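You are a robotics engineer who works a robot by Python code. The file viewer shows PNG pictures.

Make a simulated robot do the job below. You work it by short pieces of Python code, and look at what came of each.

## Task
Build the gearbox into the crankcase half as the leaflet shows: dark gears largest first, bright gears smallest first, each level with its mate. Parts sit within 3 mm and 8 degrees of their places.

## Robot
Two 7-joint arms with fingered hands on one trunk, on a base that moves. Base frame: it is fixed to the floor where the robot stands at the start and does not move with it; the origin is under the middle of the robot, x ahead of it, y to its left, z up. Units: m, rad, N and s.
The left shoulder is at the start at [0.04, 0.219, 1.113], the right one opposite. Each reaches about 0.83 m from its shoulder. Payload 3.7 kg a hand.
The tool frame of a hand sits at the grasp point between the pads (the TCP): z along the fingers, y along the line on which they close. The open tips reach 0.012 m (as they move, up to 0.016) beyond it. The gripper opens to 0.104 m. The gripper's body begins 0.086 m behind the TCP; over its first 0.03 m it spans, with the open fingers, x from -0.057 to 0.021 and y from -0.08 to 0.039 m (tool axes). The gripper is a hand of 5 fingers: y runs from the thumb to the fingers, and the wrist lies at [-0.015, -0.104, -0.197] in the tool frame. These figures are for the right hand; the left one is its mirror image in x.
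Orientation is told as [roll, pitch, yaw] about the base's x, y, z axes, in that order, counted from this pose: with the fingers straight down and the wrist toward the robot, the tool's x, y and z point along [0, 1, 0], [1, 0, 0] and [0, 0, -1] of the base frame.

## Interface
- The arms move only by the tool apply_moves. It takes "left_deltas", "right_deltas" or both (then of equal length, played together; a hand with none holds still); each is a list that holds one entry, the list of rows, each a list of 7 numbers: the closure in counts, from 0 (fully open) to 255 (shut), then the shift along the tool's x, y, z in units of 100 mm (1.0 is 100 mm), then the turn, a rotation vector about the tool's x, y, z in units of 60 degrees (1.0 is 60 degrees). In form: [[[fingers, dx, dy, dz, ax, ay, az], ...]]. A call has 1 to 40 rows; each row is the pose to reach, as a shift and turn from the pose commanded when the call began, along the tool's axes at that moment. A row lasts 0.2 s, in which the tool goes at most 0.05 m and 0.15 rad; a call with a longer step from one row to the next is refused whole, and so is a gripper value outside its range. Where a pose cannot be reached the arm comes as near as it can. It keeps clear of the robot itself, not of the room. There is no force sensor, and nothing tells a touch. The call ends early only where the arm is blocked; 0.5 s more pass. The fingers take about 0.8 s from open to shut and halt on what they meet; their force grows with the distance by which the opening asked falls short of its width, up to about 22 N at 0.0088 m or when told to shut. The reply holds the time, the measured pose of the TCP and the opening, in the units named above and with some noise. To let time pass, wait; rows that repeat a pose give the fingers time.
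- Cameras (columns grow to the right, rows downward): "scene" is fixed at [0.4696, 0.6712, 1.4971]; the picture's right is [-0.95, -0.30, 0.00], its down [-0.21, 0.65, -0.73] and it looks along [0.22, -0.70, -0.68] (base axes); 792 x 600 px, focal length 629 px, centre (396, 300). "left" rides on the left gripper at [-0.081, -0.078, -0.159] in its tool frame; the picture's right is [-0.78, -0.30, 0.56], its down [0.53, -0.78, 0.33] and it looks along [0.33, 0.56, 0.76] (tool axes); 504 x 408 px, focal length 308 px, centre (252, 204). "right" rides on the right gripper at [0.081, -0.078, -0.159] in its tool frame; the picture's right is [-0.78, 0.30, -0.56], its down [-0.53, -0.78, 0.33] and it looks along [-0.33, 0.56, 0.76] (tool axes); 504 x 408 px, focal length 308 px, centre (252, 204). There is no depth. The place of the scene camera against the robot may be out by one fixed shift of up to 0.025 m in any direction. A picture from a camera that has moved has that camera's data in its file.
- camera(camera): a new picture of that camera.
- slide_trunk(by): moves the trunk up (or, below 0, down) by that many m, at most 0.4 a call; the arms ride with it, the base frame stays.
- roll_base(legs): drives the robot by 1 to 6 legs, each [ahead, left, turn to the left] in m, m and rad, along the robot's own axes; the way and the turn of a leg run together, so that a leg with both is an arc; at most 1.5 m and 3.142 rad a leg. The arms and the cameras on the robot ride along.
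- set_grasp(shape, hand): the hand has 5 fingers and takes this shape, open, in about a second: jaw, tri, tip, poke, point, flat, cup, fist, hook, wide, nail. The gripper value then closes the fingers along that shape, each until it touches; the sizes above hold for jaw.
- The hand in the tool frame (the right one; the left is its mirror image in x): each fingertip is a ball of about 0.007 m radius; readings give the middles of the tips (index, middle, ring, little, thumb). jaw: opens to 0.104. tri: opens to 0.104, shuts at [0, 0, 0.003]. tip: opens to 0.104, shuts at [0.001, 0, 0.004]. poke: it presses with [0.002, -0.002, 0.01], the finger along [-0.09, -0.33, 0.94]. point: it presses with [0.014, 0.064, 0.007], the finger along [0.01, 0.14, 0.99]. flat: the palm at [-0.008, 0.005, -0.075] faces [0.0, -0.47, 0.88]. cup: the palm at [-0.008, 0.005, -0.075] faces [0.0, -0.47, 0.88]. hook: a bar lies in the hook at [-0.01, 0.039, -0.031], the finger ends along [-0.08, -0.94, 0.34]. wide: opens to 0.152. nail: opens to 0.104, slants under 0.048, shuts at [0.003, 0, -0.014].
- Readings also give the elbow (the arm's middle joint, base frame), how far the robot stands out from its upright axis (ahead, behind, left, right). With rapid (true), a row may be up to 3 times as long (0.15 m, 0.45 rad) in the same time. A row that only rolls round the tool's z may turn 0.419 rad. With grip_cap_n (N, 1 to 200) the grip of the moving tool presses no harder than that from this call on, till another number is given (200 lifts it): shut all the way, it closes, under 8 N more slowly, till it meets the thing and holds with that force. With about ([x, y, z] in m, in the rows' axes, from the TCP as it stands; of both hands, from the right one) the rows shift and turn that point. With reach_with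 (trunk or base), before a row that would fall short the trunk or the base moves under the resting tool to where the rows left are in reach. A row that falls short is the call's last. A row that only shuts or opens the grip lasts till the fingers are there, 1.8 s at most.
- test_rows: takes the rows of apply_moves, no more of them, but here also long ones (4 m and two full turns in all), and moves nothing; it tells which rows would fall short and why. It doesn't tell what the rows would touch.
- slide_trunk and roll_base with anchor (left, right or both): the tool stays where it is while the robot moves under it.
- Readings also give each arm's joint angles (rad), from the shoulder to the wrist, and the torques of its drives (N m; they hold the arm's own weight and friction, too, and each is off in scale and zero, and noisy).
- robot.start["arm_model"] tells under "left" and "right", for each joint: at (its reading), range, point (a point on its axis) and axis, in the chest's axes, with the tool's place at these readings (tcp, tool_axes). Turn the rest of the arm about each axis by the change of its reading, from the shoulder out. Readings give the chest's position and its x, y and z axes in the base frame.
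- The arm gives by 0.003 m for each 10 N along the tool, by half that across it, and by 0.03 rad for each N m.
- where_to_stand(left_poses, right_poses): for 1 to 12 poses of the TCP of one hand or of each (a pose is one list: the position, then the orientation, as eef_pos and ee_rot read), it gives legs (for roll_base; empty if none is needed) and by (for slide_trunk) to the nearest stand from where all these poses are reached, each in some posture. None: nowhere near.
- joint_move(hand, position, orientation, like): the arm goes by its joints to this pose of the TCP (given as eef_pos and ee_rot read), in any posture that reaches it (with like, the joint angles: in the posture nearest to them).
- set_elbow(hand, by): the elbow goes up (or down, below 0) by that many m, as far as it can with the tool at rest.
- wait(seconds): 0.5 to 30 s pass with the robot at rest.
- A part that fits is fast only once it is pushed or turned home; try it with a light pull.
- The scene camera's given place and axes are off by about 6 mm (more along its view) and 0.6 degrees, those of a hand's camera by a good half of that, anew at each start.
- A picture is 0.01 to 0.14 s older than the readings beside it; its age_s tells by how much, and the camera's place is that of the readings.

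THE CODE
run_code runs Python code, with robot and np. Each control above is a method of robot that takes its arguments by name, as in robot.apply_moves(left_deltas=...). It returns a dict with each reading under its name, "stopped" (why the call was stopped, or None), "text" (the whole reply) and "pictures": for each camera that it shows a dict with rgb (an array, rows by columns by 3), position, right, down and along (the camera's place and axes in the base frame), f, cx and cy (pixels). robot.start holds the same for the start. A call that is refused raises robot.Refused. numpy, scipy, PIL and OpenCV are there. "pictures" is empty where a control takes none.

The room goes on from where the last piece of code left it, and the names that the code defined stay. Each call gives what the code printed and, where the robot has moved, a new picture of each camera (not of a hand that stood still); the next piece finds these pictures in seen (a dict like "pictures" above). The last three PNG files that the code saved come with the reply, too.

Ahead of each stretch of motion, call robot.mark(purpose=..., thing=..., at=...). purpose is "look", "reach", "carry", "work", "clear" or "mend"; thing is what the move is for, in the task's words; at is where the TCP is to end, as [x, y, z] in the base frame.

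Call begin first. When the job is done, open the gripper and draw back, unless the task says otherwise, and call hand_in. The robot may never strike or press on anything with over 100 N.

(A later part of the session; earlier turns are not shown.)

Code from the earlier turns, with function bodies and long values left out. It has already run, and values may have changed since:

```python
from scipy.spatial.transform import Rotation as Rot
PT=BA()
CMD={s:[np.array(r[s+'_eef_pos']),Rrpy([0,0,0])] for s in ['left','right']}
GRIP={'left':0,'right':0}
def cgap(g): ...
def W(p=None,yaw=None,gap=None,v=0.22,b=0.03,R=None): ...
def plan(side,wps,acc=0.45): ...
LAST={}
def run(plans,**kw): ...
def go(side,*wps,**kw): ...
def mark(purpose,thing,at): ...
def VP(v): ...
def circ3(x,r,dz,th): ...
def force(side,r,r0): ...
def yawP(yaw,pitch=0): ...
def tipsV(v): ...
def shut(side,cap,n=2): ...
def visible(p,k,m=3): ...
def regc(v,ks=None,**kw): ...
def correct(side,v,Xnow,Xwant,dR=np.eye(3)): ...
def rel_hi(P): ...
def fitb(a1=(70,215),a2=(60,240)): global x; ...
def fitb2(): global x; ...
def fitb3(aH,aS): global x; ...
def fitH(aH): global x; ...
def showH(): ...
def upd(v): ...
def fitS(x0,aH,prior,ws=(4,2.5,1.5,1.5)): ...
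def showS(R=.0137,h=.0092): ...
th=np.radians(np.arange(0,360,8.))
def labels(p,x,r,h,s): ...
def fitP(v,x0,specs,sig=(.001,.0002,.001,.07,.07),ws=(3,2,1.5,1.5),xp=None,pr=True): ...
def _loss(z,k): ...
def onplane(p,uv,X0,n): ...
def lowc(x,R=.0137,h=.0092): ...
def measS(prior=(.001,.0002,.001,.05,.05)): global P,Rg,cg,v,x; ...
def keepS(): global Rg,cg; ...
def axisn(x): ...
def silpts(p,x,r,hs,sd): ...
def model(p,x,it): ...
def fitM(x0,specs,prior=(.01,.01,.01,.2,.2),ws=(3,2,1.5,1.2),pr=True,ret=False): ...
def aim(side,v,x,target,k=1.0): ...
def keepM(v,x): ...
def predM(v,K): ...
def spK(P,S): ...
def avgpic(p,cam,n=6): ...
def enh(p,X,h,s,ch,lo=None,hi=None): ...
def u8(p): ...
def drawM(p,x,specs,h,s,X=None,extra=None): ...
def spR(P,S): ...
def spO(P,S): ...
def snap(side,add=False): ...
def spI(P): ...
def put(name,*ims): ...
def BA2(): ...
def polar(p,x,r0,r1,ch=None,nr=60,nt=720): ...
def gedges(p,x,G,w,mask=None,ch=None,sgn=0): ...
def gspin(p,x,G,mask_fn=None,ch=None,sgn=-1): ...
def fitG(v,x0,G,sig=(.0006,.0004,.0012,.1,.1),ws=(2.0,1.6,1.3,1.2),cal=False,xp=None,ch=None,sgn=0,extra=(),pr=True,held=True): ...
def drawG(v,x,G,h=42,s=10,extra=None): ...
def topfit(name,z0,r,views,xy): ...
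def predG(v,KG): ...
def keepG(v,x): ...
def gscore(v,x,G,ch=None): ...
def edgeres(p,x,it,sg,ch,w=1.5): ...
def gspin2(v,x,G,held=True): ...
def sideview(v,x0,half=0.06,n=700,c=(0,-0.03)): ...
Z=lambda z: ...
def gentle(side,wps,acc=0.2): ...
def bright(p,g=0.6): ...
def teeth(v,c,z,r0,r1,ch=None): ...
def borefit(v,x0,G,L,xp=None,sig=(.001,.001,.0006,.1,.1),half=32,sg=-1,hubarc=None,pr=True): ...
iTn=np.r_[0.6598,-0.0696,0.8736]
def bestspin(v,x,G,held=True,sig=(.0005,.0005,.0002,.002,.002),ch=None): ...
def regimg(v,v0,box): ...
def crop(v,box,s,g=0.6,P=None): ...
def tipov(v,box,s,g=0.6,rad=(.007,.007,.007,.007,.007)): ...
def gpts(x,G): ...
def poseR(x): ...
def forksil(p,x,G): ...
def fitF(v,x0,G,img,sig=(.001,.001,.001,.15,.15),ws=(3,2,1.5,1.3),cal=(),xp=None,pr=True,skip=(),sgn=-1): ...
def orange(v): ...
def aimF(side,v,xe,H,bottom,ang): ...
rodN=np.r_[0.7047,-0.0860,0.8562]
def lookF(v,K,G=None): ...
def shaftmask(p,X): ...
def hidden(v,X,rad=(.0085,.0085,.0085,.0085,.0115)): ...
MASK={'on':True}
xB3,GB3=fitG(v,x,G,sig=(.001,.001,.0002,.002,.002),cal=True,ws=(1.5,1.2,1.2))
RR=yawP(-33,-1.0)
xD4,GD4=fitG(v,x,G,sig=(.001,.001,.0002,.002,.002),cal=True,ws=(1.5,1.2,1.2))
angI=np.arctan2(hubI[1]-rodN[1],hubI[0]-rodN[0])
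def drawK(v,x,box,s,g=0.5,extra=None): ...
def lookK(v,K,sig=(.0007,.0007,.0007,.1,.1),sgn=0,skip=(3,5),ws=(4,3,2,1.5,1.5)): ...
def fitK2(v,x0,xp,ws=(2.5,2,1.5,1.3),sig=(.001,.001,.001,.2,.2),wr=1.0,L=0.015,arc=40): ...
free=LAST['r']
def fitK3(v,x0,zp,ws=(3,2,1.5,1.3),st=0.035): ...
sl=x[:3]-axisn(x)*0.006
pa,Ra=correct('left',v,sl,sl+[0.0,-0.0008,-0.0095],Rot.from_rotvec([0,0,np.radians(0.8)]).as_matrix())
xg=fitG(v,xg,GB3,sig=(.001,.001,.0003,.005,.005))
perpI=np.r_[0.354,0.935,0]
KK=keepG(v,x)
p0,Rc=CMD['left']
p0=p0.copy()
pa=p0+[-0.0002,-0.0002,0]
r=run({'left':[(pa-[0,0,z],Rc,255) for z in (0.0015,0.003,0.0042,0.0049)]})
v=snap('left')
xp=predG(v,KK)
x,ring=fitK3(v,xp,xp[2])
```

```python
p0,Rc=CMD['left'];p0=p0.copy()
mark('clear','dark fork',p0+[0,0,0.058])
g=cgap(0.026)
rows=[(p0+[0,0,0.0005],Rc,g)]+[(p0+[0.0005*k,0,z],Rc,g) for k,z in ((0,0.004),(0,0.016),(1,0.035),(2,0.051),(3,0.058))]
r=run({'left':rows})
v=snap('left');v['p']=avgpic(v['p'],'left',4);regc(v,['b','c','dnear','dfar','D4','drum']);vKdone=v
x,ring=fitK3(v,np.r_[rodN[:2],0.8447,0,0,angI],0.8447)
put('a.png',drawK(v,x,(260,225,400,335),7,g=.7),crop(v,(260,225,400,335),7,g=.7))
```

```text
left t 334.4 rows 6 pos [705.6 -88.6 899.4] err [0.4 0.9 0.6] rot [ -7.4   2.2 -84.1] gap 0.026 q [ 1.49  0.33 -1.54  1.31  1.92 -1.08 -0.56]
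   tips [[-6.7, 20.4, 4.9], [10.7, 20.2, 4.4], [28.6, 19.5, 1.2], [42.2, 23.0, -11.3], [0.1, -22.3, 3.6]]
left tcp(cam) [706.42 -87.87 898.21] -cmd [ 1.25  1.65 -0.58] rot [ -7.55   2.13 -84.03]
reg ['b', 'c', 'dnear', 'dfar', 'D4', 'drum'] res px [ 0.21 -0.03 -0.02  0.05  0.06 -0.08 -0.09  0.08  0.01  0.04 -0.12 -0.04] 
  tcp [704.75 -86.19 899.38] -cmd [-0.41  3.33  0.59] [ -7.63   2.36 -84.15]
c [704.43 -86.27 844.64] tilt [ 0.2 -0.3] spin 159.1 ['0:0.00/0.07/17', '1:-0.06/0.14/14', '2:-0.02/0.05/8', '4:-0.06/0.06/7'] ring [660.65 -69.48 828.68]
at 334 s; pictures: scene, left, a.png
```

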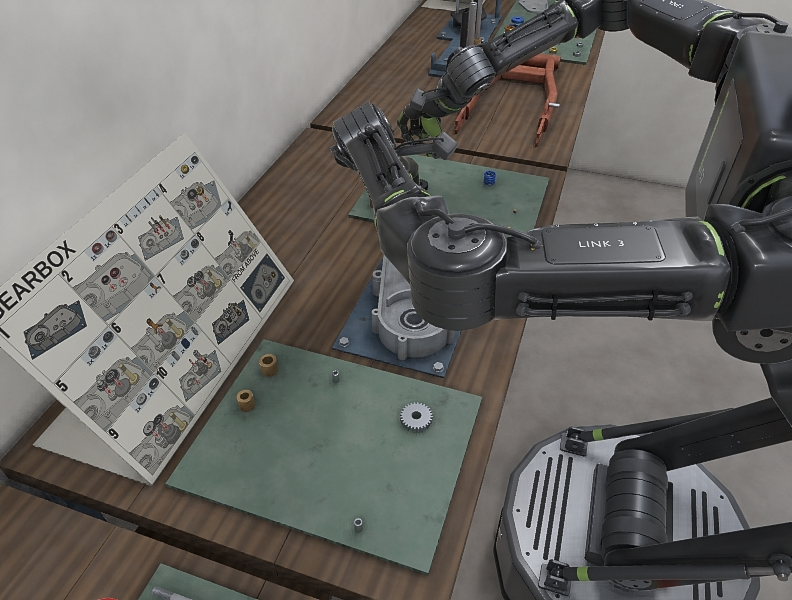

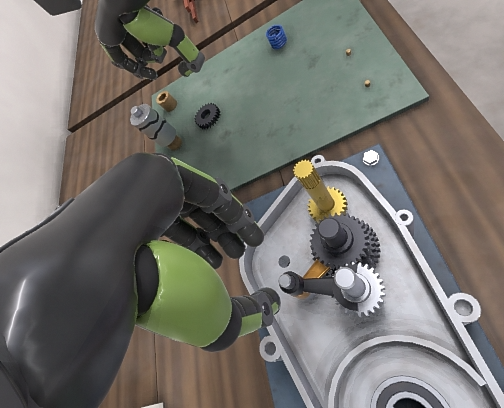

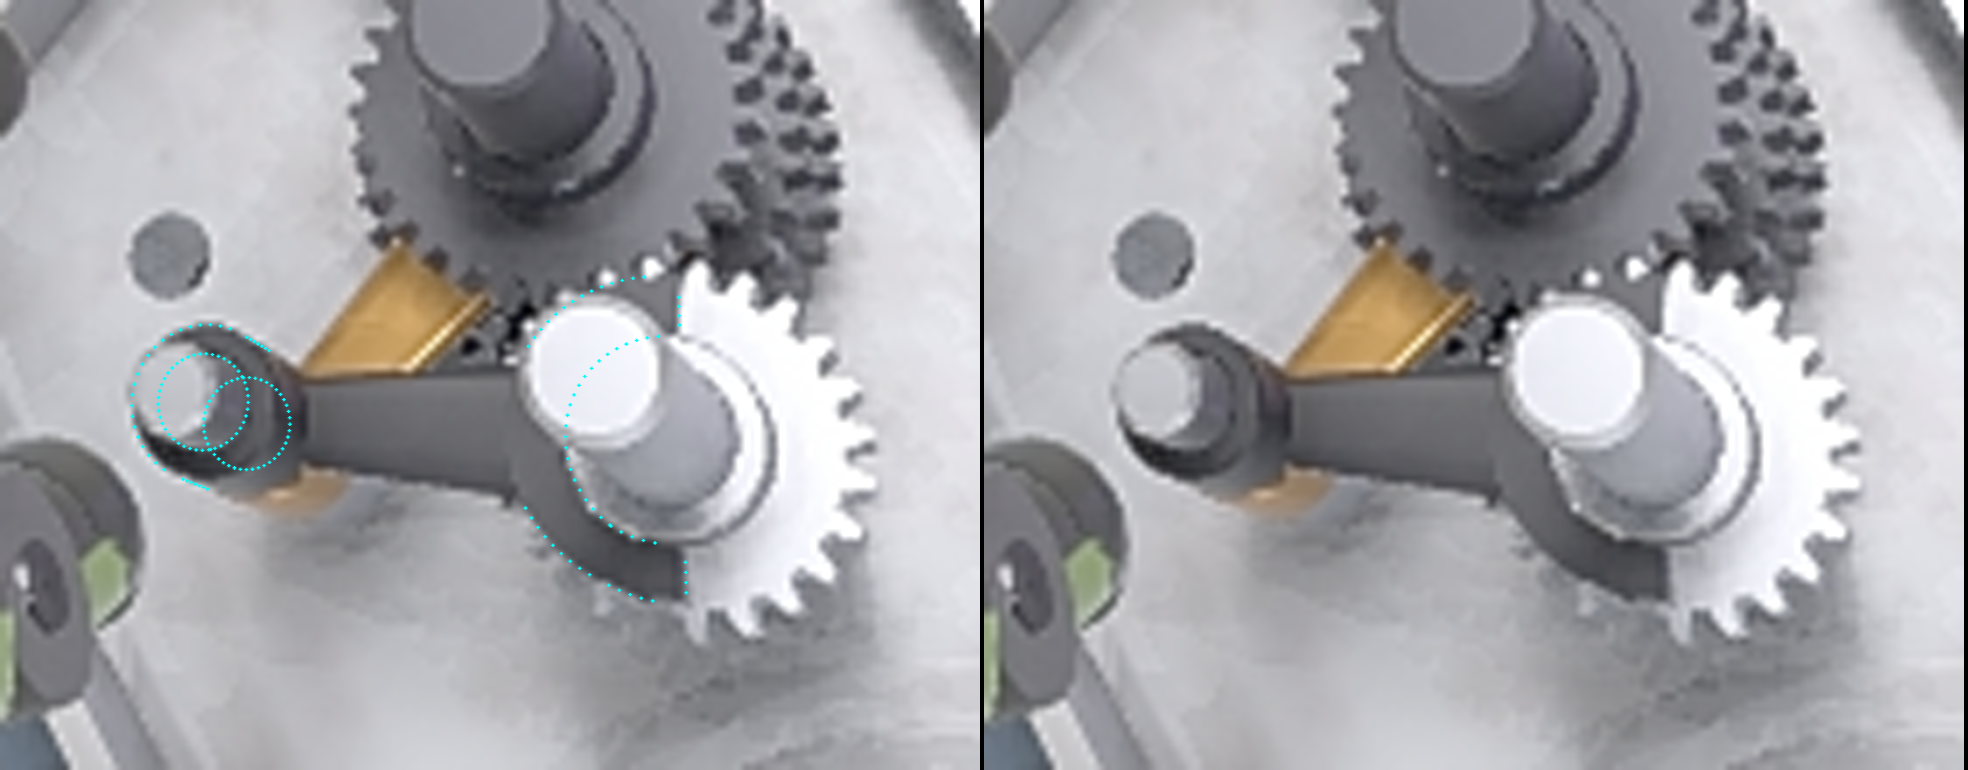

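```python
RL=yawP(-45,-0.5)
hov=np.r_[PT['B4'][:2],0.810]-RL@np.r_[-0.0012,0.001,0]*[1,1,0]-np.r_[-0.0012,0.0018,0]
mark('reach','largest bright gear',hov)
pl=plan('left',[W(np.r_[0.665,0.05,0.90],v=0.25,b=0.06),W(hov+[0.006,-0.015,0.04],R=RL,v=0.25,b=0.03),W(hov,v=0.12)])
r=run({'left':pl})
r=robot.set_grasp(shape='nail',hand='left');LAST['r']=r;GRIP['left']=0
MASK['on']=False
v=snap('left');v['p']=avgpic(v['p'],'left',3);regc(v,['B4','e','f','d']);vB4=v
G=dict(N=28,rt=0.00075*30+.0001,rr=0.00075*26+.0003,a=1.4,rb=0.0070,t=0.0093)
x=bestspin(v,np.r_[PT['B4'],0,0,0],G)
xB4,GB4=fitG(v,x,G,sig=(.001,.001,.0002,.002,.002),cal=True,ws=(1.5,1.2,1.2));print(GB4)
print('in tool',v['R2'].T@(xB4[:3]-v['t2'])*1000)
put('a.png',drawG(v,xB4,GB4,h=45,s=9))
```

```text
left t 338.0 rows 12 pos [609.3 187.7 811.7] err [-1.7  2.2  1.7] rot [ -0.1  -0.7 -45.2] gap 0.026 q [ 1.36  1.32 -1.76  2.1   1.29 -0.61  0.06]
   tips [[-6.7, 20.4, 4.9], [10.7, 20.2, 4.4], [28.6, 19.5, 1.2], [42.2, 23.0, -11.3], [0.1, -22.3, 3.6]]
left tcp(cam) [610.88 187.28 812.01] -cmd [-0.1   1.79  2.01] rot [ -0.22  -0.57 -45.15]
reg ['B4', 'e', 'f', 'd'] res px [ 0.01 -0.03  0.08  0.14 -0.11 -0.16  0.03  0.05] 
  tcp [610.03 187.95 811.06] -cmd [-0.95  2.46  1.06] [ -0.18  -0.52 -45.21]
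[np.float32(25.0), np.float32(25.0), np.float32(17.7), np.float32(17.7), np.float32(17.6), np.float32(25.0), np.float32(25.0), np.float32(25.0)]
c [609.66 185.72 780.39] tilt [-0.  0.] spin -1.8 moved in tool [-0.01 -0.01  0.  ] res ['-0.00/0.12/28', '0.00/0.06/28', '-0.00/0.06/56', '0.00/0.06/36']
{'N': 28, 'rt': np.float64(0.022545105306559003), 'rr': np.float64(0.019769809691791772), 'a': np.float64(1.3894413543607225), 'rb': np.float64(0.006970151066732395), 't': 0.0093}
in tool [-1.74166069  1.0434202  30.68204659]
at 339 s; pictures: scene, left, a.png
```

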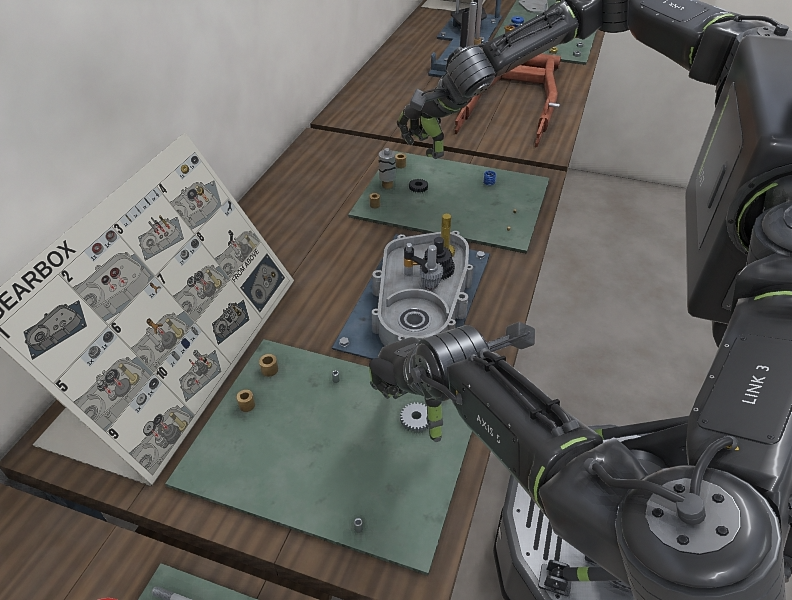

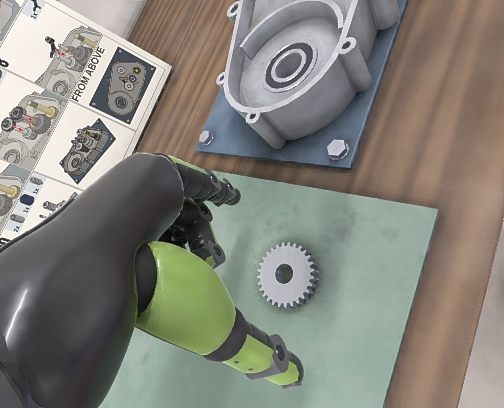

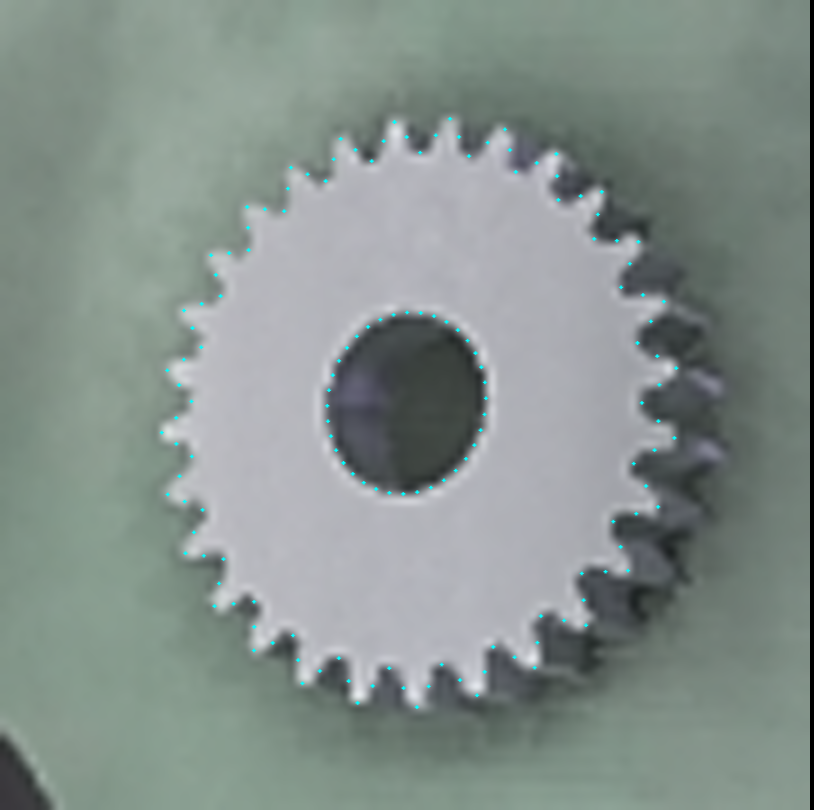

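```python
free=LAST['r']
RL=yawP(-45,-0.8)
pL=CMD['left'][0]+[0.0001,0.0,0];pL[2]=0.7592
pR=CMD['right'][0]+[0.0008,-0.0003,0];pR[2]=0.7600
mark('reach','largest bright gear',pL)
sl=(0.04,0.15,0.33,0.54,0.72,0.85,0.93,0.975,1.0);cl=(.3,.65,1,1,1,1,1,1,1)
p0=CMD['left'][0].copy();q0=CMD['right'][0].copy()
rowsL=[(p0+(pL-p0)*s_,RL,cgap(0.044)*c) for s_,c in zip(sl,cl)]
rowsR=[(q0+(pR-q0)*s_,RR,cgap(0.042)) for s_ in sl]
r=run({'left':rowsL,'right':rowsR});print(force('left',r,free).round(1),force('right',r,free).round(1))
vL=snap('left');regc(vL,['B4','e','f','d']);print((tipsV(vL)*1000).round(1)[[0,4]]);xL=fitG(vL,xB4,GB4,sig=(.002,.002,.0002,.002,.002));print('in tool',vL['R2'].T@(xL[:3]-vL['t2'])*1000)
vR=snap('right');regc(vR,['D4']);print((tipsV(vR)*1000).round(1)[[0,4]]);xR=fitG(vR,xD4,GD4,sig=(.002,.002,.0002,.002,.002));print('in tool',vR['R2'].T@(xR[:3]-vR['t2'])*1000)
put('a.png',crop(vL,(180,180,310,345),5,g=0.8),crop(vR,(200,180,330,345),5,g=0.6))
```

```text
left t 341.1 rows 9 pos [609.6 186.3 762. ] err [-1.5  0.8  2.8] rot [ -0.1  -0.7 -45.2] gap 0.0442 q [ 1.24  1.26 -1.79  2.01  1.15 -0.48  0.11]
   tips [[-0.3, 29.2, -13.9], [10.1, -3.7, -47.1], [25.4, -7.4, -54.8], [36.1, -7.9, -61.7], [-0.7, -29.9, -14.6]]
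right t 341.1 rows 9 pos [ 769.3 -376.9  761. ] err [-1.1  0.6  1. ] rot [  0.1  -1.  -32.9] gap 0.0422 q [ 1.42  0.84 -1.91  1.57  0.71 -1.08  1.7 ]
   tips [[1.3, 28.0, -13.8], [-9.0, -4.4, -47.7], [-25.0, -6.5, -54.3], [-35.8, -7.8, -61.6], [0.4, -28.9, -15.7]]
[1.1 0.4 1.3] [0.3 0.8 2. ]
left tcp(cam) [609.78 188.05 761.13] -cmd [-1.3   2.55  1.93] rot [ -0.06  -0.56 -45.08]
reg ['B4', 'e', 'f'] res px [-0.06 -0.01  0.2  -0.1  -0.12  0.1 ] 
  tcp [609.65 187.44 761.01] -cmd [-1.43  1.94  1.81] [ -0.05  -0.53 -45.12]
[[630.  166.6 775.2]
 [588.  208.2 775.3]]
c [609.58 185.72 780.44] tilt [ 0. -0.] spin -1.8 moved in tool [-0.06 -0.06 -0.05] res ['-0.06/0.09/20', '-0.06/0.12/22', '0.00/0.12/47', '0.00/0.09/36']
in tool [ -1.28464926   1.34423076 -19.41234188]
right tcp(cam) [ 770.1  -375.94  761.49] -cmd [-0.25  1.57  1.49] rot [  0.07  -0.91 -32.81]
reg ['D4'] res px [0.01 0.02] 
  tcp [ 769.21 -376.24  761.56] -cmd [-1.14  1.27  1.56] [ 2.000e-02 -8.700e-01 -3.285e+01]
[[ 793.3 -390.2  775.8]
 [ 744.9 -360.1  776.8]]
c [ 771.78 -377.17  780.37] tilt [-0.  0.] spin 1.3 moved in tool [ 0.1   0.06 -0.01] res ['-0.27/0.33/14', '0.12/0.36/19', '0.18/0.24/33', '0.12/0.24/36']
in tool [  0.62556914   2.95273981 -18.7643086 ]
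at 341 s; pictures: scene, right, left, a.png
```

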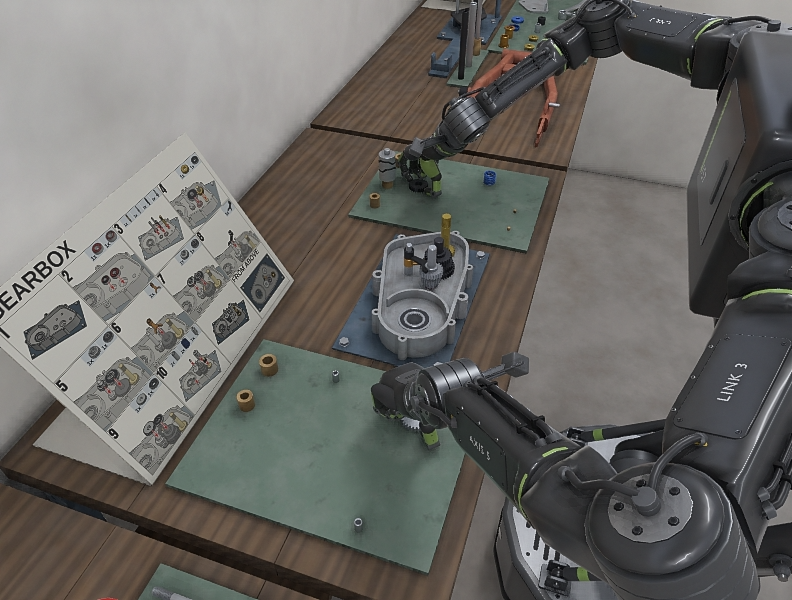

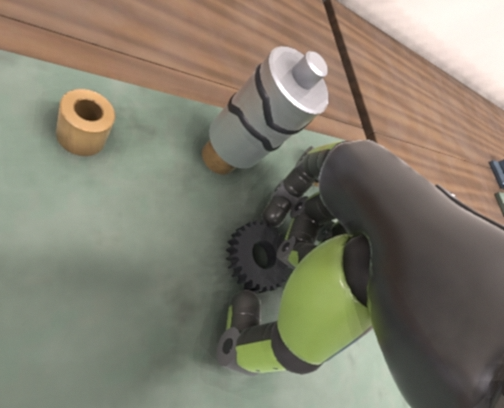

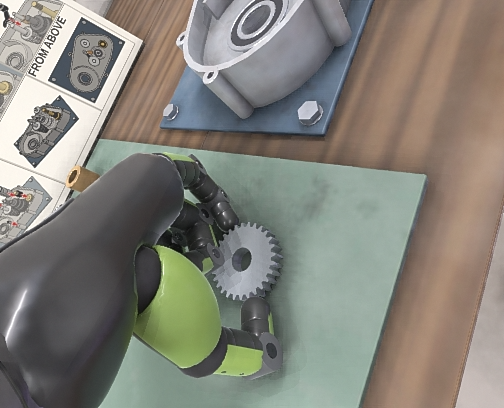

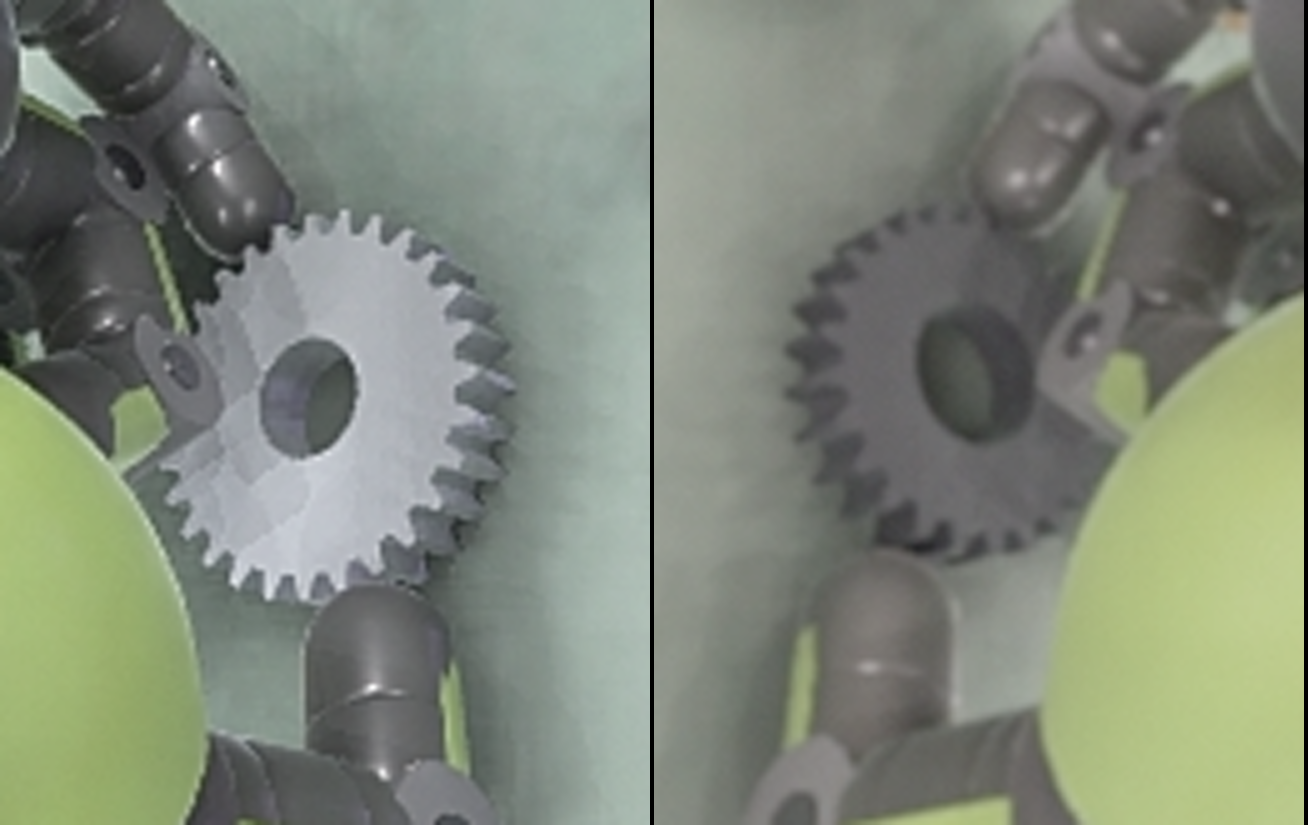

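```python
pR=CMD['right'][0]+RR@np.r_[0,0.0016,0.0006]
pL=CMD['left'][0]-[0,0,0.0003]
r=run({'left':[(pL,RL,GRIP['left'])]+[(pL,RL,255)]*2,'right':[(pR,RR,GRIP['right'])]+[(pR,RR,255)]*2},grip_cap_n=8)
v=snap('left');v['p']=avgpic(v['p'],'left',3);regc(v,['e','f']);vB4g=v
xk=fitG(v,xL,GB4,sig=(.002,.002,.0004,.01,.01),ws=(4,3,2,1.5,1.2));xB4g=xk;KB4=keepG(v,xk)
inT=v['R2'].T@(xk[:3]-v['t2']);print('B4 in tool',inT*1000)
hov=iTn+[0,0,0.0093+0.004]-RL@inT-np.r_[-0.0013,0.0018,0.001]
mark('carry','largest bright gear',hov)
p0=CMD['left'][0].copy()
r=run({'left':[(p0+[0,0,z],RL,255) for z in (0.002,0.006,0.013,0.021,0.028)]})
v=snap('left');v['p']=avgpic(v['p'],'left',3);v['t2'],v['R2']=v['t'],v['R']
xp=predG(v,KB4);print((xp[:3]*1000).round(2),np.degrees(xp[3:]).round(1))
x=fitG(v,xp,GB4,sig=(.001,.001,.002,.1,.1),ws=(3,2,1.5,1.2))
box=(185,195,305,325)
put('a.png',crop(vB4g,box,7,g=.9,P=gpts(xk,GB4)[0]),crop(v,box,7,g=.9,P=gpts(xp,GB4)[0]))
```

```text
left t 342.2 rows 3 pos [608.3 187.2 761.4] err [-2.8  1.7  2.5] rot [ -0.1  -0.7 -45.2] gap 0.0366 q [ 1.24  1.26 -1.79  2.01  1.15 -0.48  0.1 ]
   tips [[-1.4, 25.3, -14.2], [8.8, -4.6, -49.6], [24.8, -6.9, -58.0], [35.9, -8.1, -65.2], [-2.0, -26.7, -16.3]]
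right t 342.2 rows 3 pos [ 770.5 -377.7  760.3] err [-1.2  0.7  0.9] rot [  0.1  -1.  -32.7] gap 0.0333 q [ 1.41  0.84 -1.91  1.56  0.71 -1.08  1.7 ]
   tips [[1.3, 22.9, -14.3], [-9.1, -3.6, -48.7], [-24.6, -7.0, -56.7], [-36.5, -7.9, -63.8], [1.9, -25.3, -15.0]]
left tcp(cam) [609.17 188.07 760.3 ] -cmd [-1.91  2.57  1.4 ] rot [ -0.18  -0.52 -45.19]
reg ['e', 'f'] res px [ 0.06 -0.01 -0.07  0.01] 
  tcp [609.11 188.17 760.31] -cmd [-1.97  2.67  1.41] [ -0.18  -0.55 -45.14]
c [608.32 187.05 780.38] tilt [-0.1 -0.1] spin -0.5 moved in tool [ 0.05 -1.83  0.04] res ['-0.00/0.15/16', '-0.03/0.12/18', '0.01/0.07/37', '0.01/0.11/36']
B4 in tool [ -1.4116395    0.4223607  -20.06631985]
left t 343.7 rows 5 pos [610.3 186.8 787.7] err [-0.8  1.3  0.8] rot [ -0.1  -0.7 -45.2] gap 0.0349 q [ 1.28  1.29 -1.76  2.06  1.22 -0.55  0.08]
   tips [[-1.9, 23.2, -14.2], [9.2, -3.2, -58.6], [24.9, -3.5, -65.8], [36.5, -5.8, -70.9], [-0.7, -25.3, -15.2]]
left tcp(cam) [610.55 187.4  787.83] -cmd [-0.53  1.9   0.93] rot [ -0.18  -0.62 -45.13]
[609.76 186.3  807.88] [-0.1 -0.1 -0.5]
c [609.68 186.12 807.31] tilt [ 0.4 -0.6] spin -0.4 moved in tool [-0.18  0.06  0.56] res ['-0.02/0.08/16', '0.06/0.18/19', '0.12/0.15/34', '0.03/0.06/36']
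at 344 s; pictures: scene, right, left, a.png
```

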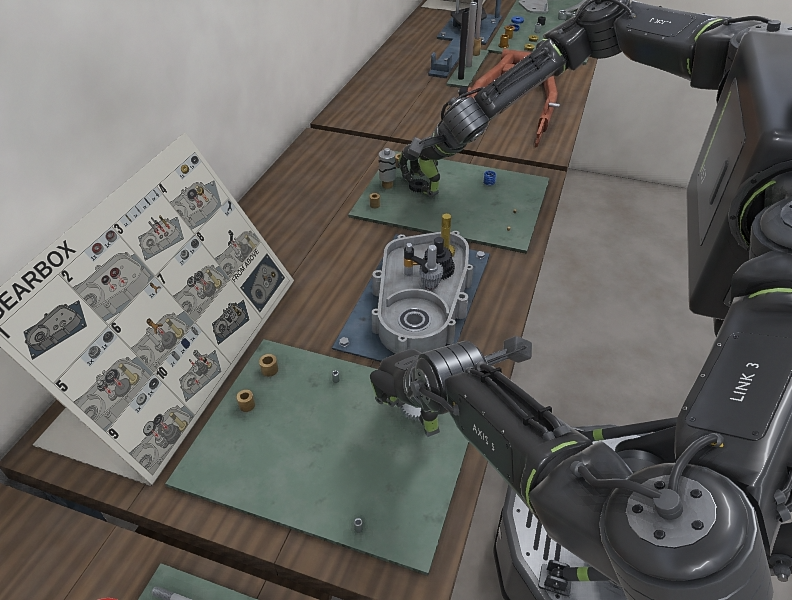

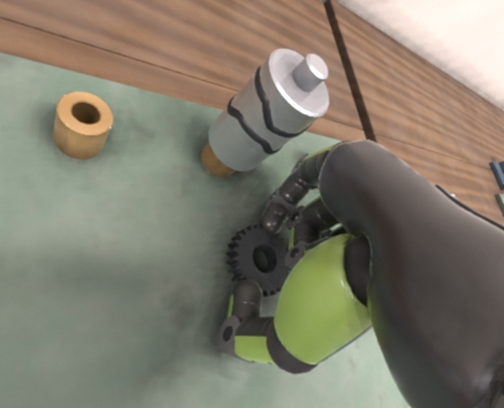

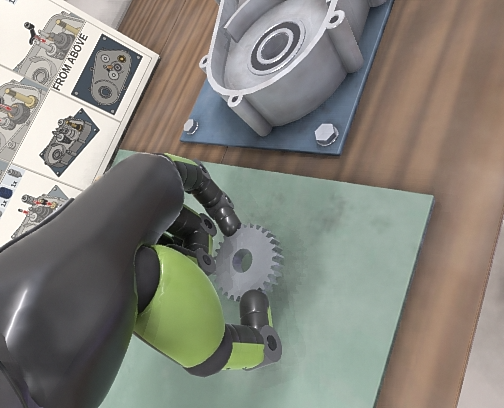

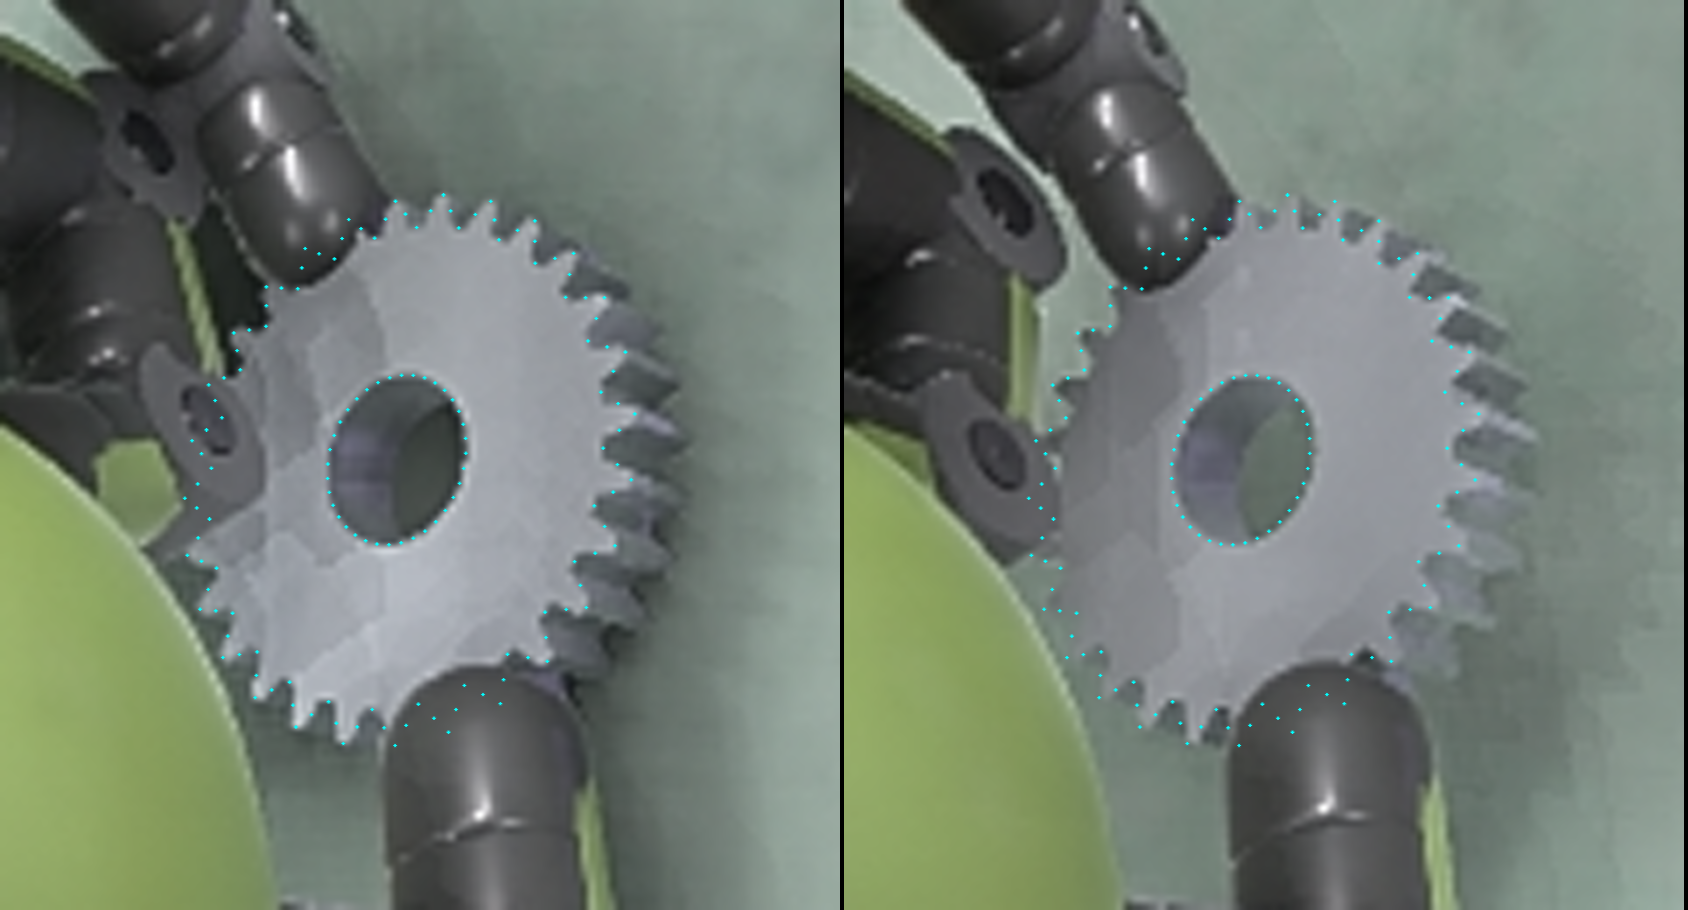

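```python
KB4=keepG(v,x);inT=v['R2'].T@(x[:3]-v['t2'])
Rh=Rot.from_rotvec(-np.r_[x[3:5]*0.7,0]).as_matrix()@RL
iTn=np.r_[0.6600,-0.0693,0.8736]
hov=iTn+[0,0,0.0093+0.003]-Rh@inT-np.r_[-0.0013,0.002,0.001];print(hov)
mark('carry','largest bright gear',hov)
pl=gentle('left',[W(np.r_[0.620,0.135,0.865],v=0.14,b=0.05),W(np.r_[hov[0]-0.001,hov[1]+0.006,0.889],R=Rh,v=0.16,b=0.018),W(hov+[0,0,0.006],v=0.06,b=0.004),W(hov,v=0.03)])
print(len(pl),[np.round(p[0]*1000).tolist() for p in pl])
r=run({'left':pl})
v=snap('left');v['p']=avgpic(v['p'],'left',4);regc(v,['a','b','c','dnear','drum'])
xp=predG(v,KB4);print((xp[:3]*1000).round(2),np.degrees(xp[3:]).round(1))
x=fitG(v,xp,GB4,sig=(.001,.001,.001,.1,.1),ws=(3,2,1.5,1.2));print('   bottom',((x[:3]-axisn(x)*0.0093)*1000).round(2))
P=VP(v)
sh=np.vstack([circ3(np.r_[iTn,0,0],.0055,0,th),circ3(np.r_[iTn,0,0],.0065,-.001,th)])
box=(205,205,335,325)
put('a.png',crop(v,box,7,g=1,P=np.vstack([gpts(x,GB4)[0],circ3(x[:5],GB4['rb'],-.009,th),sh])),crop(v,box,7,g=1))
```

```text
[ 0.66210028 -0.07010762  0.86540755]
14 [[612.0, 181.0, 793.0], [613.0, 173.0, 806.0], [615.0, 161.0, 825.0], [619.0, 143.0, 846.0], [623.0, 119.0, 862.0], [629.0, 90.0, 870.0], [636.0, 60.0, 874.0], [642.0, 29.0, 878.0], [648.0, -1.0, 881.0], [654.0, -30.0, 885.0], [659.0, -54.0, 888.0], [662.0, -67.0, 881.0], [662.0, -70.0, 871.0], [662.0, -70.0, 865.0]]
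left t 347.5 rows 14 pos [661.8 -67.8 865.3] err [-0.3  2.3 -0.1] rot [ -0.4  -0.7 -45. ] gap 0.0349 q [ 1.4   0.53 -1.6   1.92  0.97 -0.99  0.75]
   tips [[-1.9, 23.2, -14.2], [9.2, -3.2, -58.6], [24.9, -3.5, -65.8], [36.5, -5.8, -70.9], [-2.3, -25.2, -14.9]]
left tcp(cam) [662.33 -67.37 864.32] -cmd [ 0.23  2.73 -1.09] rot [ -0.34  -0.77 -45.11]
reg ['a', 'b', 'c', 'dnear', 'drum'] res px [ 0.06  0.04  0.07  0.08 -0.05 -0.18  0.02  0.12 -0.1  -0.12] 
  tcp [661.93 -67.81 864.91] -cmd [-0.17  2.29 -0.5 ] [ -0.34  -0.76 -45.17]
[661.07 -69.02 884.39] [ 0.2 -0.6 -0.4]
c [661.2  -68.97 884.24] tilt [ 0.1 -0.6] spin -0.3 moved in tool [0.12 0.06 0.16] res ['-0.00/0.10/16', '0.07/0.17/20', '0.04/0.11/34', '0.06/0.11/34']
   bottom [661.29 -68.96 874.94]
at 348 s; pictures: scene, left, a.png
```

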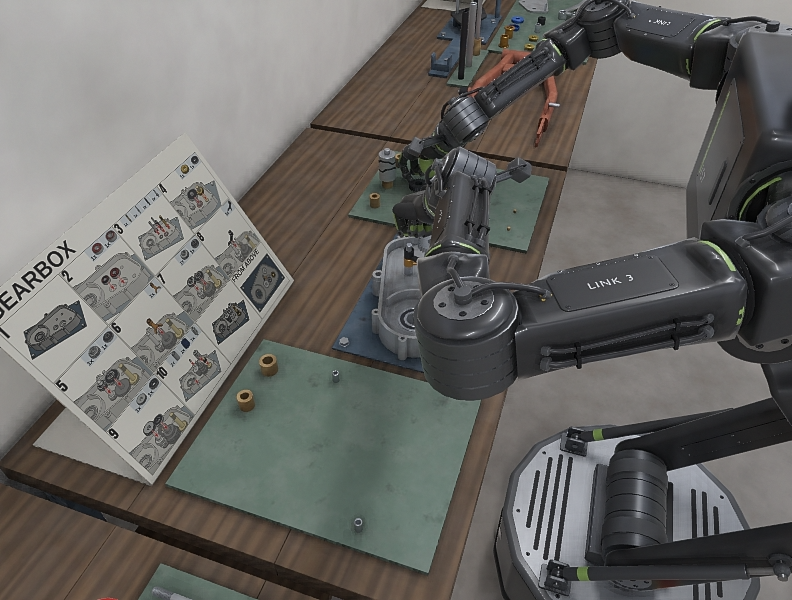

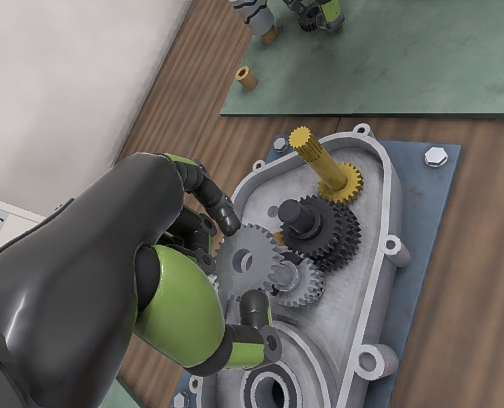

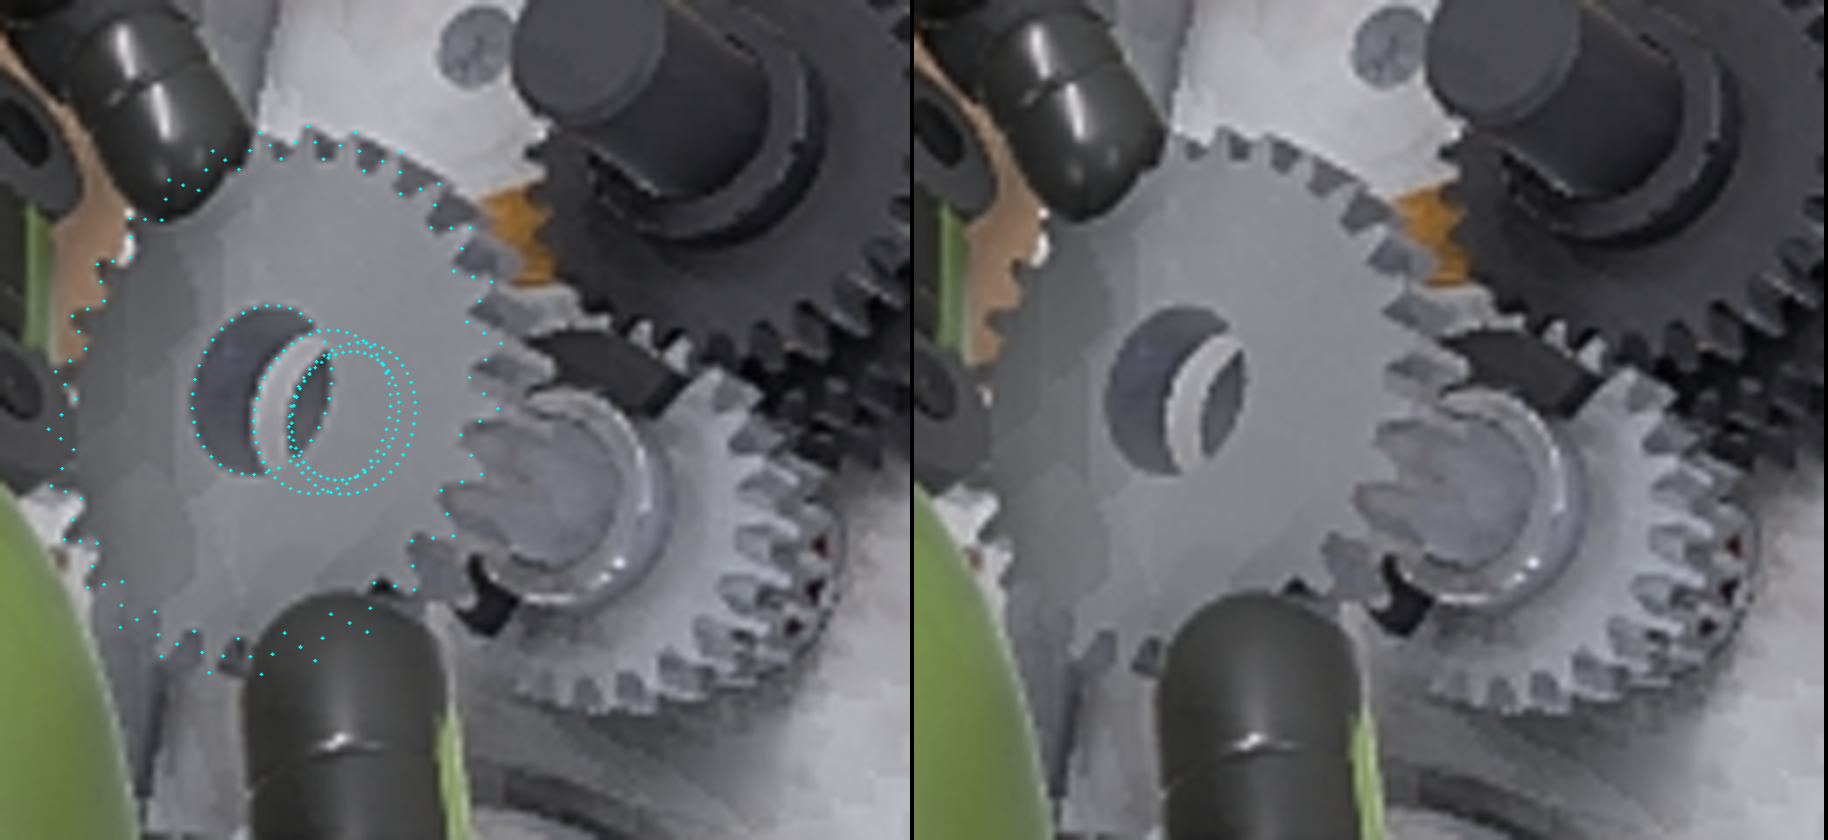

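```python
KB4=keepG(v,x);p0,Rc=CMD['left'];p0=p0.copy();free=LAST['r']
pa=p0+[-0.0011,-0.0002,-0.0005]
mark('carry','largest bright gear',pa-[0,0,0.012])
r=run({'left':[(pa,Rc,255)]})
v=snap('left');v['p']=avgpic(v['p'],'left',3);regc(v,['a','b','c','dnear','drum'])
xp=predG(v,KB4);x=fitG(v,xp,GB4,sig=(.001,.001,.001,.1,.1),ws=(3,2,1.5,1.2));print('   bottom',((x[:3]-axisn(x)*0.0093)*1000).round(2))
put('a.png',crop(v,(222,240,272,285),14,g=1,P=np.vstack([circ3(x[:5],GB4['rb'],-.009,th),sh])))
```

```text
left t 348.1 rows 1 pos [661.  -68.6 866.2] err [-0.   1.7  1.3] rot [ -0.4  -0.7 -45. ] gap 0.0349 q [ 1.4   0.53 -1.6   1.93  0.96 -1.    0.76]
   tips [[-1.9, 23.2, -14.2], [9.2, -3.2, -58.6], [24.9, -3.5, -65.8], [36.5, -5.8, -70.9], [-2.3, -25.2, -14.9]]
left tcp(cam) [660.4  -68.51 864.15] -cmd [-0.6   1.8  -0.76] rot [ -0.43  -0.74 -45.27]
reg ['a', 'b', 'c', 'dnear', 'drum'] res px [-0.04  0.02  0.09  0.07  0.05 -0.13  0.    0.04 -0.13 -0.  ] 
  tcp [659.85 -68.56 864.97] -cmd [-1.15  1.74  0.06] [ -0.39  -0.75 -45.23]
c [659.12 -69.7  884.33] tilt [ 0.2 -0.6] spin -0.2 moved in tool [ 0.   -0.01 -0.03] res ['-0.02/0.12/16', '0.07/0.17/19', '0.05/0.17/35', '0.06/0.11/36']
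   bottom [659.22 -69.67 875.03]
at 348 s; pictures: scene, a.png
```

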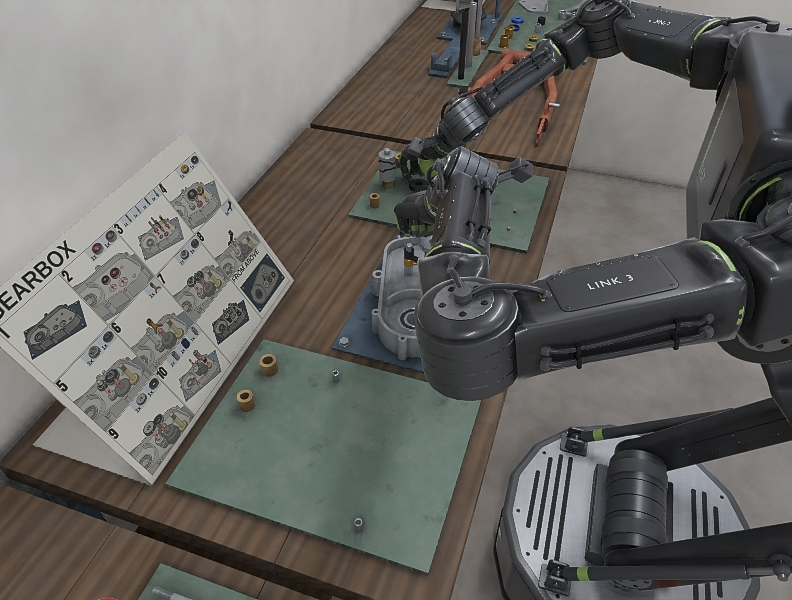

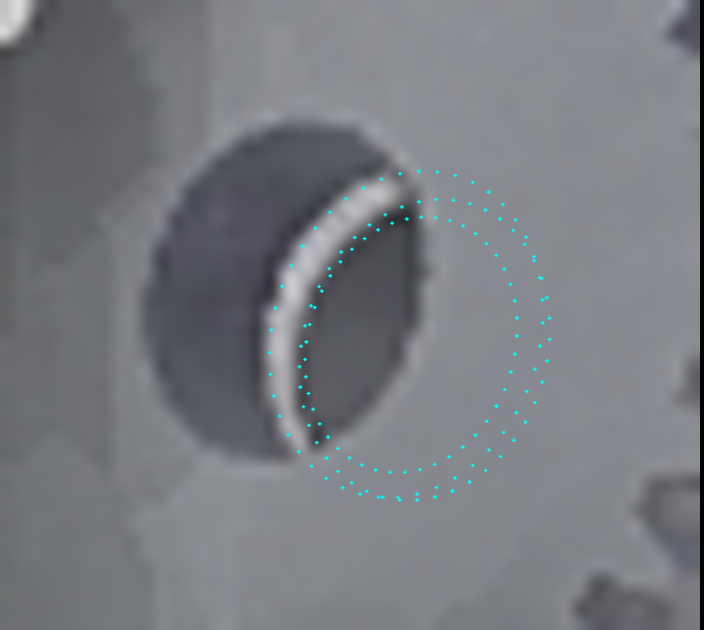

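```python
KB4=keepG(v,x);p0,Rc=CMD['left'];p0=p0.copy()
pa=p0+[0.0006,0.0003,0]
rows=[(pa-[0,0,z],Rc,255) for z in (0.0007,0.002,0.004,0.0065,0.0095,0.0125)]
r=run({'left':rows});print(force('left',r,free).round(1))
v=snap('left');regc(v,['a','b','c','dnear','drum'])
xp=predG(v,KB4);x=fitG(v,xp,GB4,sig=(.001,.001,.002,.1,.1),ws=(3,2,1.5,1.2))
put('a.png',crop(v,box,7,g=1,P=np.vstack([gpts(x,GB4)[0],circ3(np.r_[iTn,0,0],.0055,0,th)])),crop(v,box,7,g=1))
```

```text
left t 349.8 rows 6 pos [661.1 -70.  852.8] err [-0.5  0.   0.4] rot [ -0.3  -0.7 -45.2] gap 0.0351 q [ 1.4   0.52 -1.63  1.92  0.94 -0.96  0.78]
   tips [[-1.9, 23.2, -14.2], [9.2, -3.2, -58.6], [24.9, -3.5, -65.8], [36.5, -5.8, -70.9], [-2.3, -25.2, -14.9]]
[-0.9  1.3  1. ]
left tcp(cam) [660.6  -70.06 852.05] -cmd [-1.   -0.05 -0.36] rot [ -0.44  -0.75 -45.22]
reg ['a', 'b', 'c', 'dnear', 'drum'] res px [ 0.15 -0.12 -0.06  0.1   0.05 -0.13 -0.03  0.1  -0.12  0.05] 
  tcp [660.59 -69.16 852.6 ] -cmd [-1.01  0.85  0.19] [ -0.33  -0.67 -45.22]
c [660.01 -70.66 871.71] tilt [ 0.5 -0.7] spin 1.1 moved in tool [-0.13  0.34  0.24] res ['-0.03/0.17/14', '-0.12/0.19/20', '0.01/0.15/35', '-0.66/0.67/35']
at 350 s; pictures: scene, left, a.png
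```

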